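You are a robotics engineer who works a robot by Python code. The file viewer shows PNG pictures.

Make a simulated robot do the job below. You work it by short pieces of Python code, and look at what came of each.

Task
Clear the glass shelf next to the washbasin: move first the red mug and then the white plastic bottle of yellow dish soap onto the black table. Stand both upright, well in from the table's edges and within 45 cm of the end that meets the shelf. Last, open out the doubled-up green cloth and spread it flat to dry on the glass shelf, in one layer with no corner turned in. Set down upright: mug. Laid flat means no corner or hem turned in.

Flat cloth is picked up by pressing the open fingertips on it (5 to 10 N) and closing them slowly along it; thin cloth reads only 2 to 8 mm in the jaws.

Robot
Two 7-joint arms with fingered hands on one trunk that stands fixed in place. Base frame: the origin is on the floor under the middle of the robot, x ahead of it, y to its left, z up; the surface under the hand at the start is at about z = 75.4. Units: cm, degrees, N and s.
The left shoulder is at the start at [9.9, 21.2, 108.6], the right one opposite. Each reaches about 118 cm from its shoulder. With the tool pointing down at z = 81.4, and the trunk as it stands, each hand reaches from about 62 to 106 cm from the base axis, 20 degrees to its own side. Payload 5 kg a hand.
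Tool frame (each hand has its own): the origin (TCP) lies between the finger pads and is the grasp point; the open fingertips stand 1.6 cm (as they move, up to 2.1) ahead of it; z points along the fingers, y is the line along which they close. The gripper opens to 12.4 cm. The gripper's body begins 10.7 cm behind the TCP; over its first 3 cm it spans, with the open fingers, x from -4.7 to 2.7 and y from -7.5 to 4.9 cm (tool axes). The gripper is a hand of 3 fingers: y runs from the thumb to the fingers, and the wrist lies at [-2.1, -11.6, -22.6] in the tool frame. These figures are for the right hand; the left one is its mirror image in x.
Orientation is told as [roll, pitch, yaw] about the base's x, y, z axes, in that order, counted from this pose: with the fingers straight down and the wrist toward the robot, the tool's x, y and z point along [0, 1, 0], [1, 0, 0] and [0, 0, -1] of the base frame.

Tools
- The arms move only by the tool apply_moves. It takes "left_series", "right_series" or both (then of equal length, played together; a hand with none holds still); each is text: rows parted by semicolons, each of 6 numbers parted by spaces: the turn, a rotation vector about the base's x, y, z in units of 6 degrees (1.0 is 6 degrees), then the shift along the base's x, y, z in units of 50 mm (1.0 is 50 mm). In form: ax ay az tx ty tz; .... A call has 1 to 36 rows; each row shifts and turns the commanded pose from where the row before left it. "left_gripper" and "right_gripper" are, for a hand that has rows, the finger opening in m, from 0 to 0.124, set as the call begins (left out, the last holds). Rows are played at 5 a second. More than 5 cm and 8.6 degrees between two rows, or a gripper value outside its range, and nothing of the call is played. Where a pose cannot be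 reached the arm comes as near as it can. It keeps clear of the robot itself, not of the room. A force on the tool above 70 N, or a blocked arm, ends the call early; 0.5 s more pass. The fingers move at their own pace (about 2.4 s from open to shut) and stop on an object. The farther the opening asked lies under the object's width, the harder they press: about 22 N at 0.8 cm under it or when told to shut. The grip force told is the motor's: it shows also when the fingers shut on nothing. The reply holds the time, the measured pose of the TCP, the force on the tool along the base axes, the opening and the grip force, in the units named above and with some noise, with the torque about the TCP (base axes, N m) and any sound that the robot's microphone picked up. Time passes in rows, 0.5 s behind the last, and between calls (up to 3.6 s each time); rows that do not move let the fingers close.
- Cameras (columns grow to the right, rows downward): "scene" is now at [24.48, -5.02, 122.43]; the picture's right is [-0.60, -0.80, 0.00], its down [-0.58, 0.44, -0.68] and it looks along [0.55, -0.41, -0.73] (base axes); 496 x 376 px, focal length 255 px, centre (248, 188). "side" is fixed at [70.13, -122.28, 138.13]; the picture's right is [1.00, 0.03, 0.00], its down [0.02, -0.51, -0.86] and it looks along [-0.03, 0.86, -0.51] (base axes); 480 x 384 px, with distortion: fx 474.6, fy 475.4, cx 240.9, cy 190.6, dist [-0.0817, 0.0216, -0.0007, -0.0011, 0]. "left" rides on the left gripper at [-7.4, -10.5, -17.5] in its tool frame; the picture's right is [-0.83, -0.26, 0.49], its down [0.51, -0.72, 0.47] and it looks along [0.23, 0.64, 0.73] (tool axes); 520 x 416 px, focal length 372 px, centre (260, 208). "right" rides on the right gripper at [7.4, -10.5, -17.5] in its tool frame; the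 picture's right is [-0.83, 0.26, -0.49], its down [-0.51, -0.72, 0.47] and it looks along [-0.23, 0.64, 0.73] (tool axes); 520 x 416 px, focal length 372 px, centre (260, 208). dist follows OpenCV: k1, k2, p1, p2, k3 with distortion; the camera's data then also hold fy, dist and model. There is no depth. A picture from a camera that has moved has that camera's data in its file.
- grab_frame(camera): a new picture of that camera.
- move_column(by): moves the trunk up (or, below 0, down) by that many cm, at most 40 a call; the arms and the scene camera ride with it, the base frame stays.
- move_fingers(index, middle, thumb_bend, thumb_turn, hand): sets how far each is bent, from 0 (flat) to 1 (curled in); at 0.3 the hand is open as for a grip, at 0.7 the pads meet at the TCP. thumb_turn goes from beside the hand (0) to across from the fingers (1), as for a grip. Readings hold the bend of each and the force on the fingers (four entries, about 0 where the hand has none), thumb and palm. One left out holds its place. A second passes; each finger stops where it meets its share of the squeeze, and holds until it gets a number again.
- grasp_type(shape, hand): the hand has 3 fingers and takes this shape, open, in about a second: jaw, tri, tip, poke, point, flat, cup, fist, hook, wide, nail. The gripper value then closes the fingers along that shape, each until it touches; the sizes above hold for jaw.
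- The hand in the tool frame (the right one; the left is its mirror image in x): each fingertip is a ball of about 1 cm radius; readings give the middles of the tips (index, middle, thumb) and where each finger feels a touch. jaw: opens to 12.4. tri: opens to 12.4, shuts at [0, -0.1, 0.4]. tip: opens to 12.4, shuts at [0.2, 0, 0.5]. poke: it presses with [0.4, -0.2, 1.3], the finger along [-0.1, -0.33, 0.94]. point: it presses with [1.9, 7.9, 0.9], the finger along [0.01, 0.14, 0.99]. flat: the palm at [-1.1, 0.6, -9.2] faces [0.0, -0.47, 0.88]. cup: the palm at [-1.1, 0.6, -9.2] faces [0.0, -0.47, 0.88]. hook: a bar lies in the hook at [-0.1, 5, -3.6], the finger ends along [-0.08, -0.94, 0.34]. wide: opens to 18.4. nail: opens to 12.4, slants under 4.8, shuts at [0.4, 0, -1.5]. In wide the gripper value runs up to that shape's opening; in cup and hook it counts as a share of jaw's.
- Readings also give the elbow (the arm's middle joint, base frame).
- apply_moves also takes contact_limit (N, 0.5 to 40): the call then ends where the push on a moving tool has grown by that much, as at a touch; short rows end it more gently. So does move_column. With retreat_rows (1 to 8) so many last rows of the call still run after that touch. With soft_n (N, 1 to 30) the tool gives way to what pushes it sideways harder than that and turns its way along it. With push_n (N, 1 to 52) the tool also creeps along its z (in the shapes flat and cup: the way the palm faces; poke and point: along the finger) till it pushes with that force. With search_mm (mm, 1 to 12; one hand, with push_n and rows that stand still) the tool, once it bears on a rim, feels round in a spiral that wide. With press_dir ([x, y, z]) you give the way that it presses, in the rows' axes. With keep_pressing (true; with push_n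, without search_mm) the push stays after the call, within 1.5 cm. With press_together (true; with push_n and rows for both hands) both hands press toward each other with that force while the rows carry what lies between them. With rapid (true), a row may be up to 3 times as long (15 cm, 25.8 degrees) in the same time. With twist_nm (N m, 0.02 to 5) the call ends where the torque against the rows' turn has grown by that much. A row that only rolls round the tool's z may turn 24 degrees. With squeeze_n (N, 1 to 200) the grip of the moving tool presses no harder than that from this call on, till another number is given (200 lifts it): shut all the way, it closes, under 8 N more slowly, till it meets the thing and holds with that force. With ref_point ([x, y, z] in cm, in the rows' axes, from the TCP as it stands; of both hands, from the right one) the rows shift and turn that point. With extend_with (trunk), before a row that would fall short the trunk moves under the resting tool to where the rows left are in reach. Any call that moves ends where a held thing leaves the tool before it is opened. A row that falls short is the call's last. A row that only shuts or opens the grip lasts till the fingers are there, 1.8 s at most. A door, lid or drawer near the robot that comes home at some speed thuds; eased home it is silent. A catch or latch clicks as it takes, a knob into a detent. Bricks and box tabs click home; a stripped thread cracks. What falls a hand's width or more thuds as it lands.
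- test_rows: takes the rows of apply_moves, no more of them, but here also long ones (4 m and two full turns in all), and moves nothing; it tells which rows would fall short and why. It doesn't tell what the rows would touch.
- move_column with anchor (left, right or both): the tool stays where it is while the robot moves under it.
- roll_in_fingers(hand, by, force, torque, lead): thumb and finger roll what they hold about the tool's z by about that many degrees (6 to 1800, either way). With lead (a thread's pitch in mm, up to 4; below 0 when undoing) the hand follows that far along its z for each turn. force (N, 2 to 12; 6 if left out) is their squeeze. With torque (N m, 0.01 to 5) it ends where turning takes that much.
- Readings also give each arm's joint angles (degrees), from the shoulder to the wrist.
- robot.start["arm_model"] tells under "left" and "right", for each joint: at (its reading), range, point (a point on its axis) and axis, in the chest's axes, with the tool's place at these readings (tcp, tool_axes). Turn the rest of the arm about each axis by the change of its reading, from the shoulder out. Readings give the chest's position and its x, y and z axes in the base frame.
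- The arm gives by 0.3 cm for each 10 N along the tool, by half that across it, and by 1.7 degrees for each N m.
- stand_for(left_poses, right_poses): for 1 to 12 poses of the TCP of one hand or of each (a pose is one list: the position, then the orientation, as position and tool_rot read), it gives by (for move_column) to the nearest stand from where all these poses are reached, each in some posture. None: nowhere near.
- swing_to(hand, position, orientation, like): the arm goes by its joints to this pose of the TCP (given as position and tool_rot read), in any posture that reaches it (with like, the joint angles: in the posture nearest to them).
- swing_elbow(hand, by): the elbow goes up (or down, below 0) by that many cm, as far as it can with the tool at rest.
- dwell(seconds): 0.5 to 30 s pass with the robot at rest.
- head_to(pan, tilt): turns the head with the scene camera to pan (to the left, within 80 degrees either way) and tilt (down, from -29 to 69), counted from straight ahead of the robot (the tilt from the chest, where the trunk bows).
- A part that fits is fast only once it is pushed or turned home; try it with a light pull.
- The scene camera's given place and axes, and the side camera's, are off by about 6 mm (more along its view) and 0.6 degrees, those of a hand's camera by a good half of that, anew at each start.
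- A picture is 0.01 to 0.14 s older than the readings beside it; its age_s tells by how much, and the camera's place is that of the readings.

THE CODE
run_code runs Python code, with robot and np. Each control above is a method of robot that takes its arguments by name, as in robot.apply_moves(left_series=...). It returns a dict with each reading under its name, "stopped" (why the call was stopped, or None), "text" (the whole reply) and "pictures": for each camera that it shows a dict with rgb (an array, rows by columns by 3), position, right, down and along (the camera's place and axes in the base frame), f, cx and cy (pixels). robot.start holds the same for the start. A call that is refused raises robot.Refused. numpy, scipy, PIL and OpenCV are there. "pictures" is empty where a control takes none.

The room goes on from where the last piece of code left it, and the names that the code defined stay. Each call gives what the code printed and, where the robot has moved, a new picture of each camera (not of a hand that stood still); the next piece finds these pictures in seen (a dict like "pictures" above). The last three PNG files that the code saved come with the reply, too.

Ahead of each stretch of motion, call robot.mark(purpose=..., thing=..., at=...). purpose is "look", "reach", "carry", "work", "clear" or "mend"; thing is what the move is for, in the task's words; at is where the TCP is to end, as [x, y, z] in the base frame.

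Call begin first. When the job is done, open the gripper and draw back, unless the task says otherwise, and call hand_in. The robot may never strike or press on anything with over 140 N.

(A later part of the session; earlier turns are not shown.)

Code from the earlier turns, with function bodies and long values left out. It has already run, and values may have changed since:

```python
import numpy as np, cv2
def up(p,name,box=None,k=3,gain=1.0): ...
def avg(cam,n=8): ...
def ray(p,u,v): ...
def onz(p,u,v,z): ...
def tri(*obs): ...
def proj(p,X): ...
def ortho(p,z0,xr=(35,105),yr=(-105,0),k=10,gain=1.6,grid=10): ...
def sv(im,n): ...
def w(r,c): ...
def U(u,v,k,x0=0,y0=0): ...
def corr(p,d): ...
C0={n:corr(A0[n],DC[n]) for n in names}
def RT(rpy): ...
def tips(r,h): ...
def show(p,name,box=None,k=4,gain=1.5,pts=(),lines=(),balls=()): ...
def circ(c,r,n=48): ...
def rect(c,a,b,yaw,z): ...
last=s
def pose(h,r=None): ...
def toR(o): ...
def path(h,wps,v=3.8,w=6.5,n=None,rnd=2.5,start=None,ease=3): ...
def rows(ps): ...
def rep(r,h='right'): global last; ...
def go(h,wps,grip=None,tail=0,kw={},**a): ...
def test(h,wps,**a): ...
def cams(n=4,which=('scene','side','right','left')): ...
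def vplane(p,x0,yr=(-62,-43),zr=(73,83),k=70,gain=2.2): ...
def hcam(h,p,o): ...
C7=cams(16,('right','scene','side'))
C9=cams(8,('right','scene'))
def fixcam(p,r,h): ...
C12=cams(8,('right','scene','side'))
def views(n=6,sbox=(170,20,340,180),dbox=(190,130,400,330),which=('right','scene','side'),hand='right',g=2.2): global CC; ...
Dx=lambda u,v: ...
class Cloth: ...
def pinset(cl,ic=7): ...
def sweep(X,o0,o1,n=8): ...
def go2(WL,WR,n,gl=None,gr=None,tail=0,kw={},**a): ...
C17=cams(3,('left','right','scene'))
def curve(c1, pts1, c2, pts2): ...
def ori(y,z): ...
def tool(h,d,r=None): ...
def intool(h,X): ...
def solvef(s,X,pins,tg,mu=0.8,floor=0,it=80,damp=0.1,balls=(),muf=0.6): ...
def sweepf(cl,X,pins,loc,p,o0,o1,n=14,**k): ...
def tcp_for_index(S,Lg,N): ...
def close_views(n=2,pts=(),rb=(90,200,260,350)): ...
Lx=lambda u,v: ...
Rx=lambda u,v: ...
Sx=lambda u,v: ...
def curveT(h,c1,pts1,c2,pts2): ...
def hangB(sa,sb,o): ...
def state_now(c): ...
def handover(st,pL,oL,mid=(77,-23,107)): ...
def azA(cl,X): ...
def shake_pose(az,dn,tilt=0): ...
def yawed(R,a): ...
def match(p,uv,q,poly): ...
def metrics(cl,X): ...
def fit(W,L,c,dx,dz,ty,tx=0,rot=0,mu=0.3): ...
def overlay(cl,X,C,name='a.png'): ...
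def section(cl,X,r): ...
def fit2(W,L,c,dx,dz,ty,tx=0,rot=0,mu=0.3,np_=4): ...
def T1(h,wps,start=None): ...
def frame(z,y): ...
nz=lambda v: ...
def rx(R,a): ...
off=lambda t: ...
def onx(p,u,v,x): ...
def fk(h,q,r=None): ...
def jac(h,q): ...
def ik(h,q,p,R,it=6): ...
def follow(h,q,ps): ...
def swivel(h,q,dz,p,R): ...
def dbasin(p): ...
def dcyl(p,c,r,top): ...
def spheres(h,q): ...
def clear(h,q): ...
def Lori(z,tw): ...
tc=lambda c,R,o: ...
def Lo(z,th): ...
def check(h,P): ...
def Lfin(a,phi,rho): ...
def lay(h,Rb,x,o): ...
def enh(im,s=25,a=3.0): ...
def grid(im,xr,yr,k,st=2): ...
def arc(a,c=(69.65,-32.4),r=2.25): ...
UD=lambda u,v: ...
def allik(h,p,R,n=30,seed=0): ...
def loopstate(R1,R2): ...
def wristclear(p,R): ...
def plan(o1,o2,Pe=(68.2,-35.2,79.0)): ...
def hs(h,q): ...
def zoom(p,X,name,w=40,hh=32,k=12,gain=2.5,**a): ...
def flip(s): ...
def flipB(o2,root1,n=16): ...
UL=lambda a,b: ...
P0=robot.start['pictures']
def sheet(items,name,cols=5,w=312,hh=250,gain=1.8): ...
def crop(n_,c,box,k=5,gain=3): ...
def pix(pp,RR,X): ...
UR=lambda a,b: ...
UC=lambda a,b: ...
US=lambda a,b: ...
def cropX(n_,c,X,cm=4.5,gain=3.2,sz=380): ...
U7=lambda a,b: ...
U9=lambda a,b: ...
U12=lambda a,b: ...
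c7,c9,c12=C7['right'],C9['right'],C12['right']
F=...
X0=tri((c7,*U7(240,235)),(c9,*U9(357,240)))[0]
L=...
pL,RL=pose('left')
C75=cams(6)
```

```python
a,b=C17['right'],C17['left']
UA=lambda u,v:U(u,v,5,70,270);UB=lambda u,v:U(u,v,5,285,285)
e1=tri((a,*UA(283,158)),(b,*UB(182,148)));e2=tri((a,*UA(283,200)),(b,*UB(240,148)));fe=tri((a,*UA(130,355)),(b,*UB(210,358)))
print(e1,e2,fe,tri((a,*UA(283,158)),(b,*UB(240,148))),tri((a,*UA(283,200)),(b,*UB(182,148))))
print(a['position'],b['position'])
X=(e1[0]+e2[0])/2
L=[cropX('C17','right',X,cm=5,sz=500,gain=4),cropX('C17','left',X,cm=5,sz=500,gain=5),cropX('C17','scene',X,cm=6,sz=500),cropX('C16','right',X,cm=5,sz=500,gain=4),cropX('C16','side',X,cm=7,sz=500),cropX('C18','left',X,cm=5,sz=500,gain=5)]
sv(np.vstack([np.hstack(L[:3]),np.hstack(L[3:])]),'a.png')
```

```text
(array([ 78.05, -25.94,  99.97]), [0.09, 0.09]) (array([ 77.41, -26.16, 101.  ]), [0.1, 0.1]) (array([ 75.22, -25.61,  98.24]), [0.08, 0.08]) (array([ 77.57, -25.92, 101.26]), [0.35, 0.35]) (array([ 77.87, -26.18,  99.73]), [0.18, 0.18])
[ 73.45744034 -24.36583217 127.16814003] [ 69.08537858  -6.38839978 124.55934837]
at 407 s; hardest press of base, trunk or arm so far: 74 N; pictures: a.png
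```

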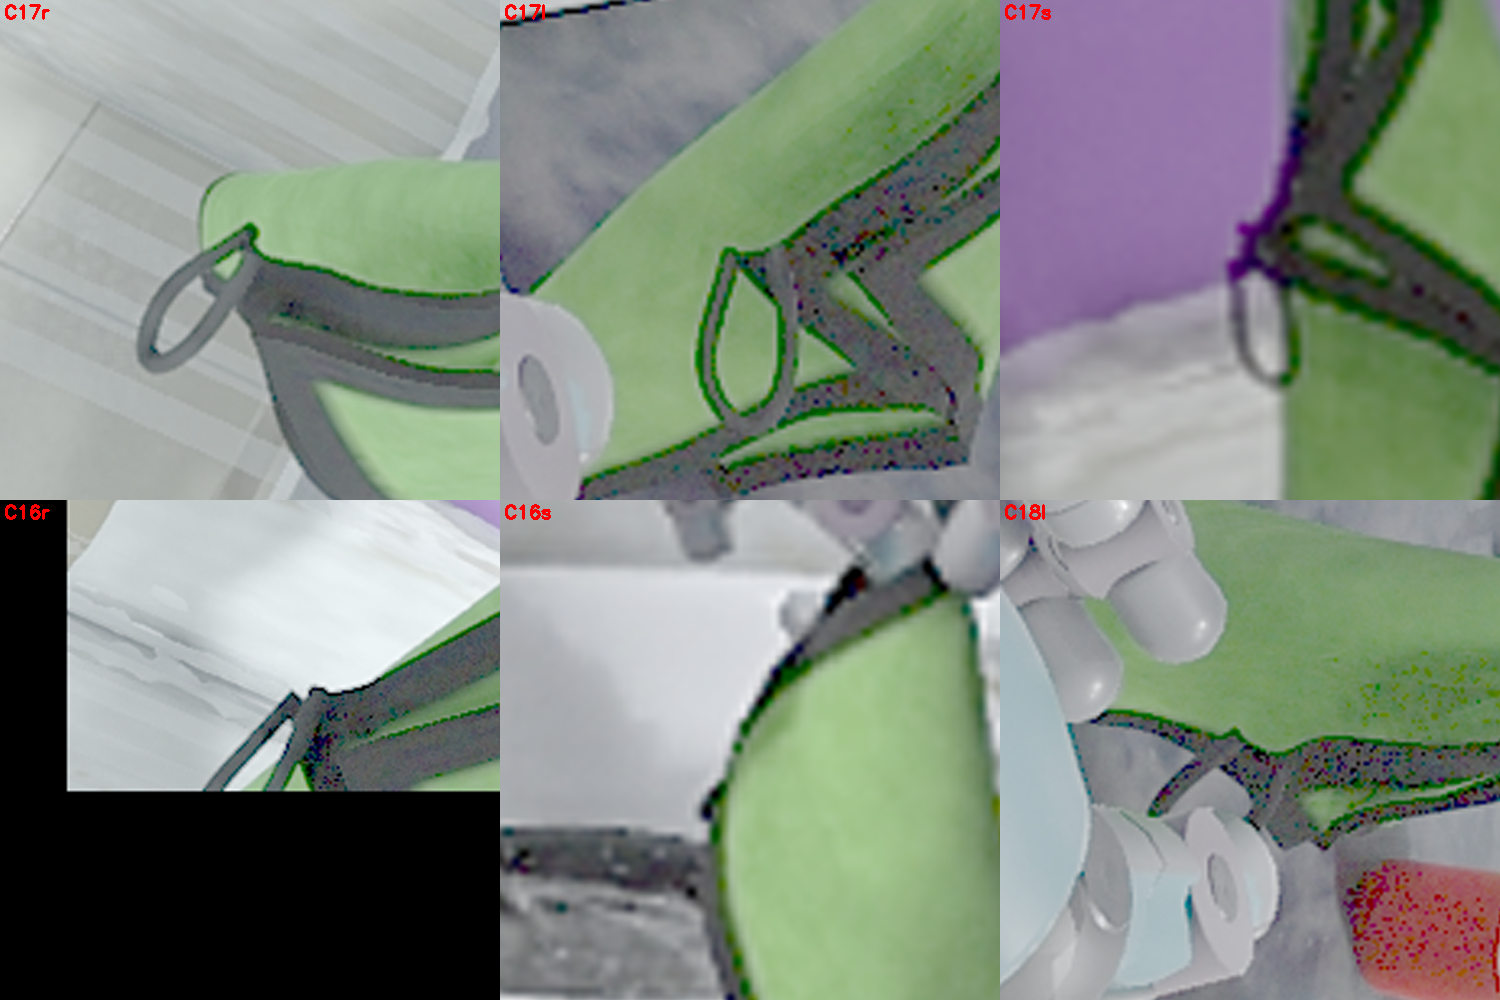

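```python
WL=[((88,-14.5,90),None),((79,-15,103),(3,4,-82))];WR=[((56,-38,97),(15,3,-12))]
PL=path('left',WL,n=13);PR=path('right',WR,n=13)
check('left',PL);check('right',PR)
print(robot.test_rows(left_series=rows(PL),right_series=rows(PR))['text'][:300])
qa=follow('right',last['right_joint angles'],PR);qb=follow('left',last['left_joint angles'],PL)
print([round(float(min(np.linalg.norm(a_-b_)-r1-r2 for a_,r1 in hs('left',y_) for b_,r2 in hs('right',x_))),1) for x_,y_ in zip(qa,qb)])
```

```text
left [ 7.2  7.9  5.6 50.8 54.5 61.7 11.8] [[56.0, 30.0, 99.0], [56.0, 32.0, 102.0], [57.0, 32.0, 108.0], [57.0, 31.0, 111.0]] [114.  15. -77.  70.  79. -78. -19.] [129.  18. -71.  79.  96. -53. -13.]
right [68.3 42.6 35.4 13.6  8.6 23.8 10.6] [[23.0, -59.0, 135.0], [21.0, -56.0, 139.0], [18.0, -46.0, 149.0], [16.0, -38.0, 153.0]] [ 17. 129. -27. 119.  65.   8.  97.] [ 32. 162. -25. 135.  66.  18. 102.]
right hand would fall short: row 11, 12 (row 11: joint 2, 7 at its end (1 is at the shoulder); short by 1.6 cm and 3.0 degrees; another posture of the arm reaches the last pose; with extend_with the robot looks for a place from which the rows are in reach)
left fingertips at the last pose, as now be
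[30.9, 30.8, 30.6, 30.0, 29.3, 28.6, 27.7, 26.6, 25.6, 24.5, 23.4, 22.5, 21.9, 21.7]
at 407 s; hardest press of base, trunk or arm so far: 74 N; pictures: scene, side
```

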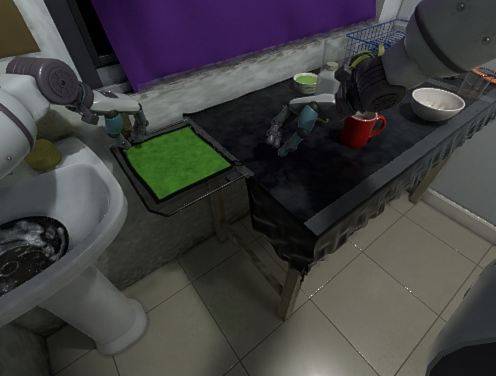

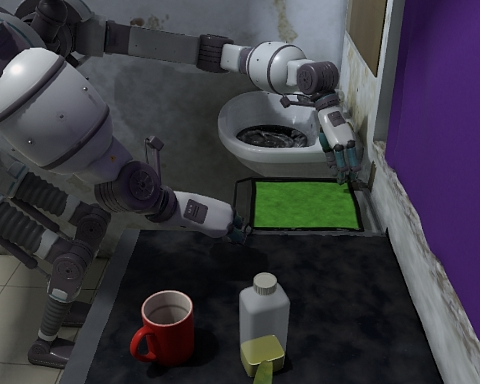

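```python
for WR in [[((58,-41,95),(42,-5,-15))],[((62,-41,96),(35,-15,-15))],[((56,-40,95),(45,-20,-15))],[((64,-42,97),(30,-25,-10))]]:
    PR=path('right',WR,n=13);print(WR);check('right',PR);print(robot.test_rows(right_series=rows(PR))['text'][:120])
```

```text
[((58, -41, 95), (42, -5, -15))]
right [76.7 43.3 35.4 13.6  8.6 23.8 10.6] [[23.0, -59.0, 135.0], [19.0, -60.0, 136.0], [11.0, -59.0, 137.0], [8.0, -59.0, 138.0]] [ 17. 129. -38. 119.  66.  13.  88.] [ 45. 131. -25. 130.  70.  18.  98.]
every row is in reach
right fingertips at the last pose, as now bent (base frame): [[60.8, -40.7, 95.5], [60.5, -42.5, 9
[((62, -41, 96), (35, -15, -15))]
right [77.  43.3 35.4 13.6  8.6 23.8 10.6] [[23.0, -59.0, 135.0], [17.0, -61.0, 134.0], [7.0, -66.0, 126.0], [4.0, -66.0, 124.0]] [ 17. 113. -42. 119.  57. -13.  82.] [ 67. 129. -25. 131.  69.  18.  98.]
every row is in reach
right fingertips at the last pose, as now bent (base frame): [[64.8, -40.7, 96.9], [64.6, -42.6, 9
[((56, -40, 95), (45, -20, -15))]
right [77.  43.3 35.4 13.6  8.6 23.8 10.6] [[23.0, -59.0, 135.0], [15.0, -63.0, 132.0], [0.0, -67.0, 121.0], [-4.0, -66.0, 116.0]] [ 17. 113. -77. 119.  66.  -4.  66.] [100. 129. -25. 136.  74.  18.  98.]
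every row is in reach
right fingertips at the last pose, as now bent (base frame): [[58.6, -39.6, 96.3], [58.7, -41.4, 9
[((64, -42, 97), (30, -25, -10))]
right [77.  43.3 35.4 13.6  8.6 23.8 10.6] [[23.0, -59.0, 135.0], [16.0, -62.0, 132.0], [6.0, -67.0, 122.0], [4.0, -68.0, 119.0]] [ 17. 108. -50. 119.  46. -13.  78.] [ 78. 129. -25. 130.  68.  18.  98.]
every row is in reach
right fingertips at the last pose, as now bent (base frame): [[66.6, -41.4, 98.2], [66.7, -43.5, 9
at 407 s; hardest press of base, trunk or arm so far: 74 N; pictures: scene, side
```

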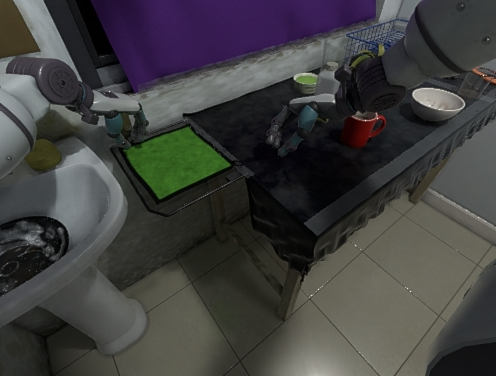

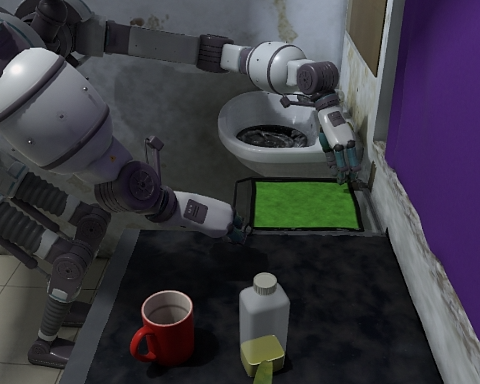

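```python
WR=[((58,-41,95),(42,-5,-15))]
robot.mark(purpose='clear',thing='green cloth',at=[79,-15,103])
r=go2(WL,WR,13,gl=0.08,gr=0.08)
C76=cams(8)
sv(ortho(C76['scene'],75.7,xr=(60,102),yr=(-40,-4),k=22,gain=2.2,grid=2),'a.png')
show(C76['side'],'b.png',k=2,gain=1.6)
zoom(C76['left'],(69.3,-32.8,76),'c.png',w=36,hh=28,k=14,gain=3.2)
```

```text
t 410.2 stopped None {'position': [78.95, -14.9, 102.95], 'tool_rot': [3.4, 4.0, -81.7], 'force': [0.0, -0.1, 0.2], 'torque': [-0.04, -0.01, 0.01], 'grip_width': 7.86, 'finger_force': 0.1, 'finger forces': [0.0, 0.0, 0.0, 0.0, 0.1, 0.0], 'joint angles': [128.3, 15.6, -70.5, 79.4, 95.3, -77.7, -18.5], 'elbow': [56.75, 30.66, 111.09]}
t 410.2 stopped None {'position': [58.04, -40.9, 95.1], 'tool_rot': [41.7, -4.9, -15.1], 'force': [-0.7, 0.1, 0.0], 'torque': [-0.01, 0.02, -0.01], 'grip_width': 7.98, 'finger_force': 0.1, 'finger forces': [0.1, 0.0, 0.0, 0.0, 0.0, 0.0], 'joint angles': [45.5, 131.2, -38.1, 130.7, 70.3, 12.4, 87.8], 'elbow': [7.84, -58.65, 138.58]}
c.png (367, 151, 439, 207) 14
at 410 s; hardest press of base, trunk or arm so far: 74 N; pictures: scene, right, left, side, a.png, b.png, c.png
```

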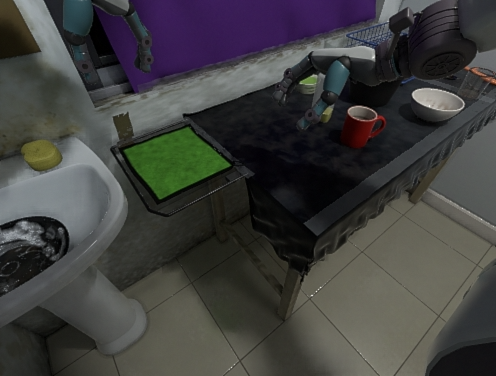

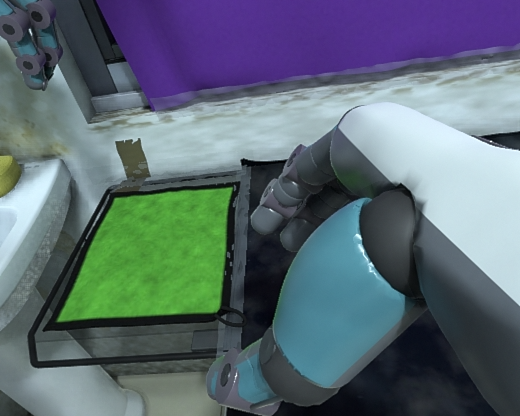

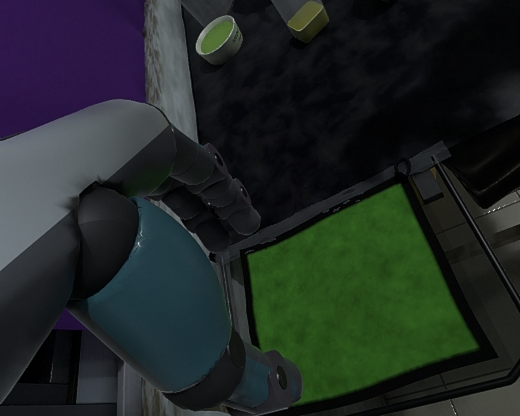

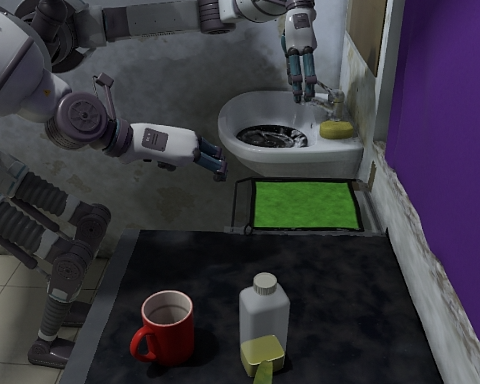

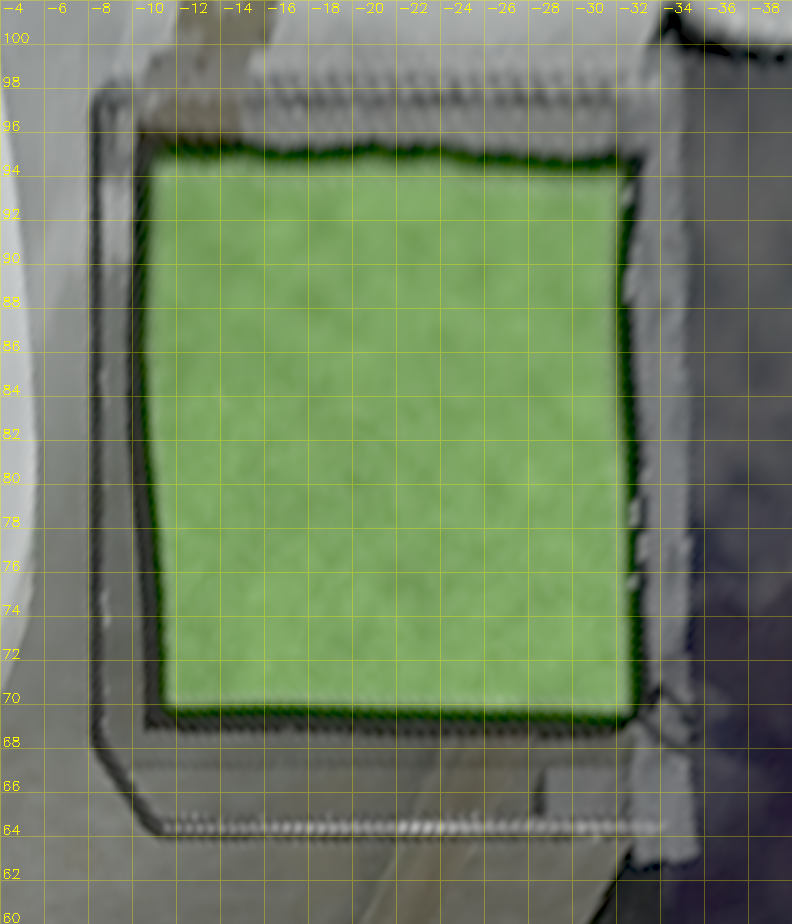

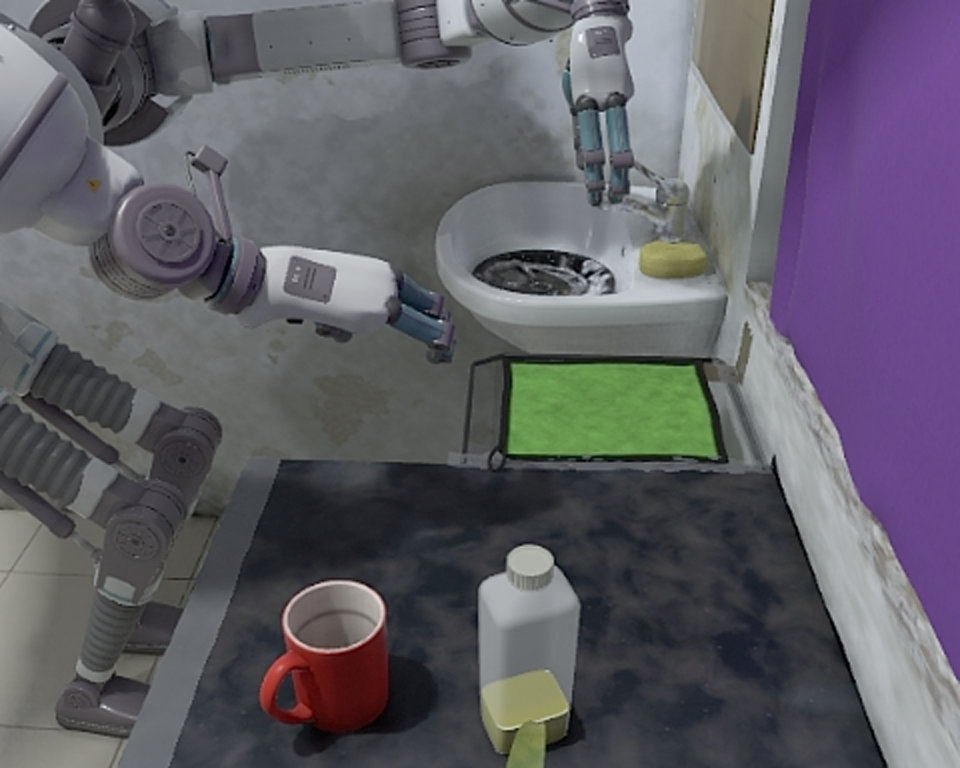

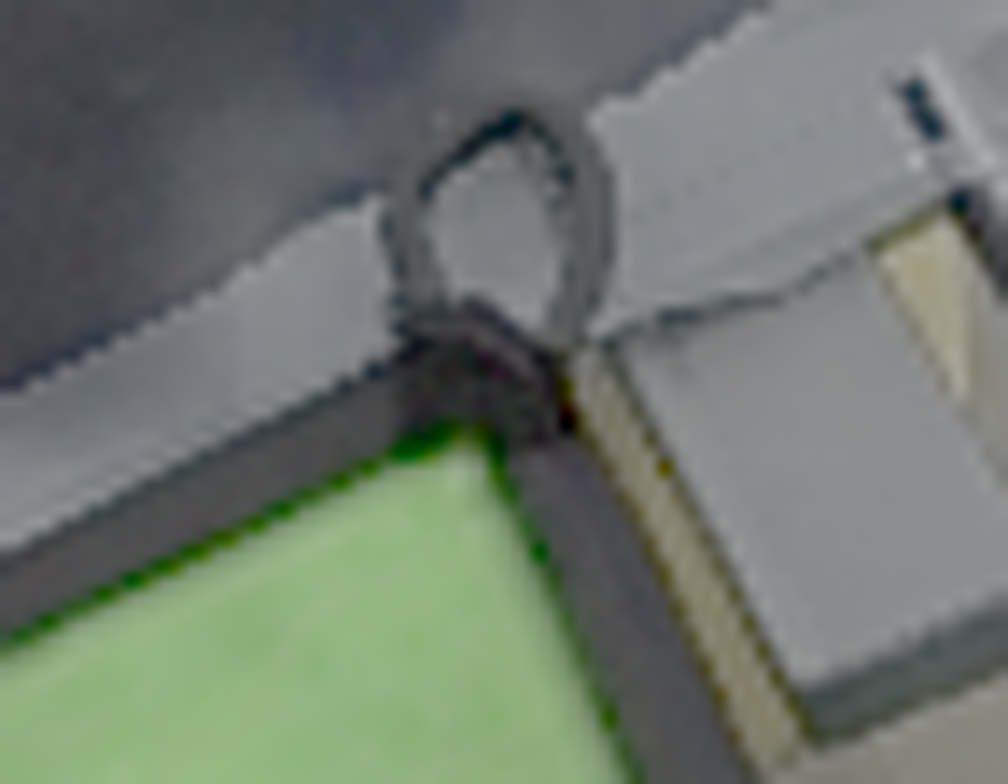

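```python
sd_=C76['side']
print('mug rim centre',onz(sd_,335/2,615/2,84.8).round(1),'bottle cap',onz(sd_,530/2,560/2,93).round(1),'table end',onz(sd_,300/2,461/2,75.4).round(1),'front edge',onz(sd_,165/2,650/2,75.4).round(1))
f=lambda p_:cv2.resize((255*(np.clip(p_['rgb'],0,255)/255.)**(1/1.5)).astype(np.uint8),(720,560))
sv(np.vstack([np.hstack([f(P0['side']),f(C76['side'])]),np.hstack([f(C0['scene']),f(C76['scene'])])]),'a.png')
```

```text
mug rim centre [ 56.8 -68.4  84.8] bottle cap [ 71.7 -70.8  93. ] table end [ 46.3 -34.8  75.4] front edge [ 40.1 -64.   75.4]
at 410 s; hardest press of base, trunk or arm so far: 74 N; pictures: a.png
```

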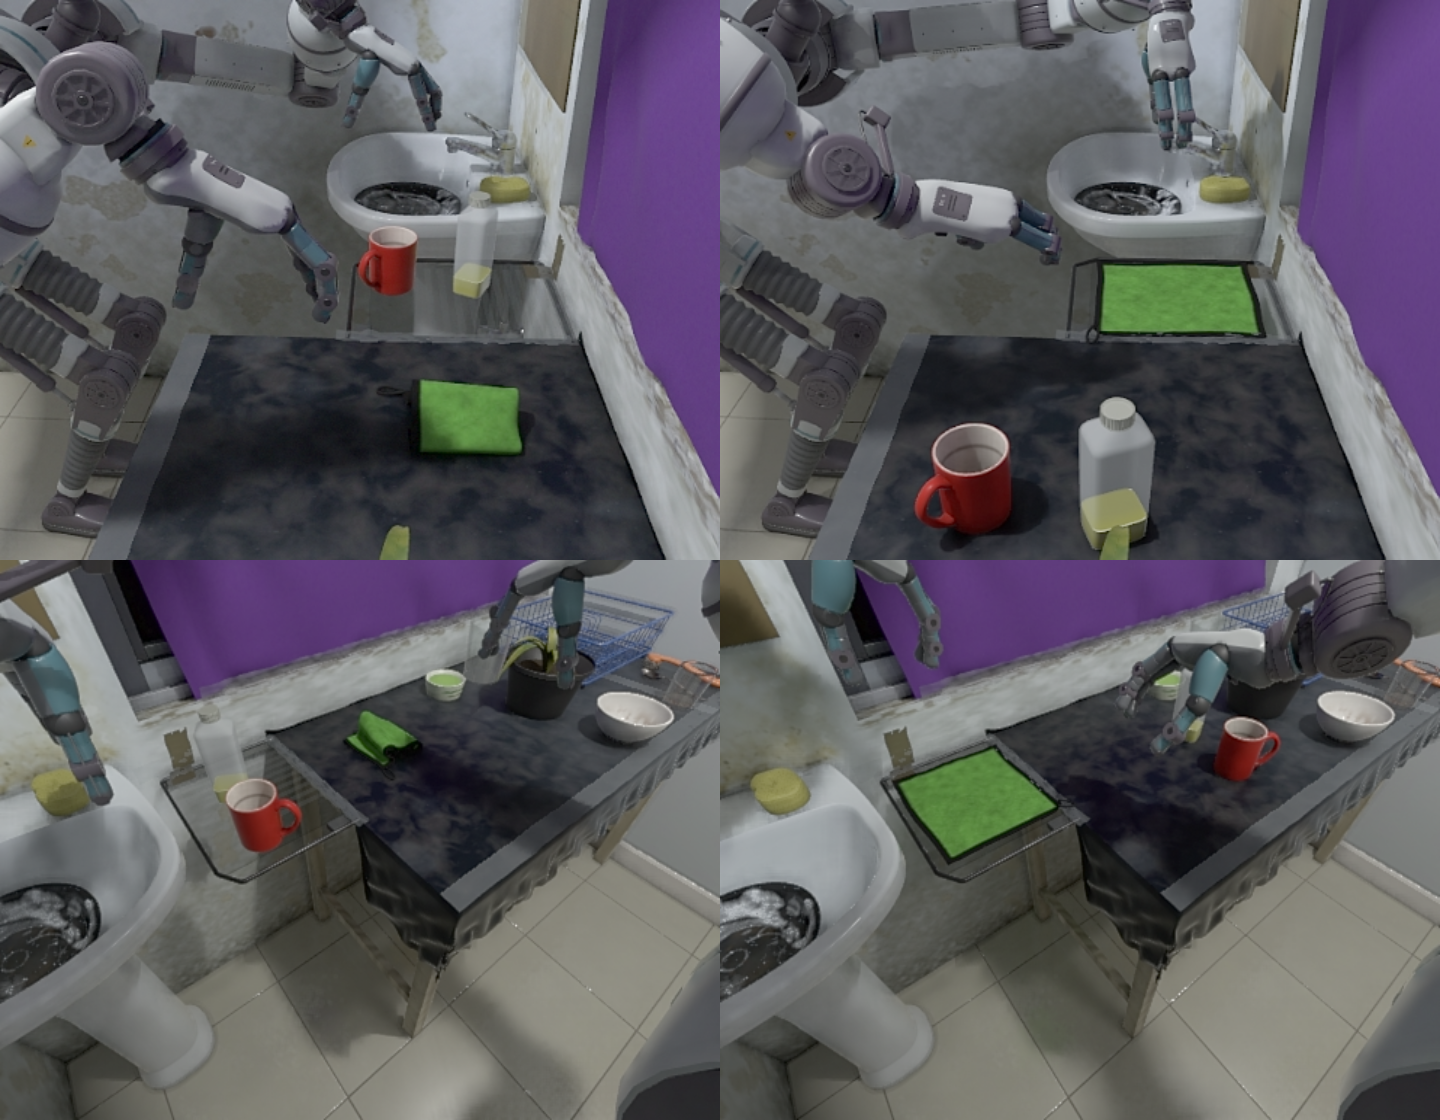

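Request:
hand_in()

```text
Handed in.
```

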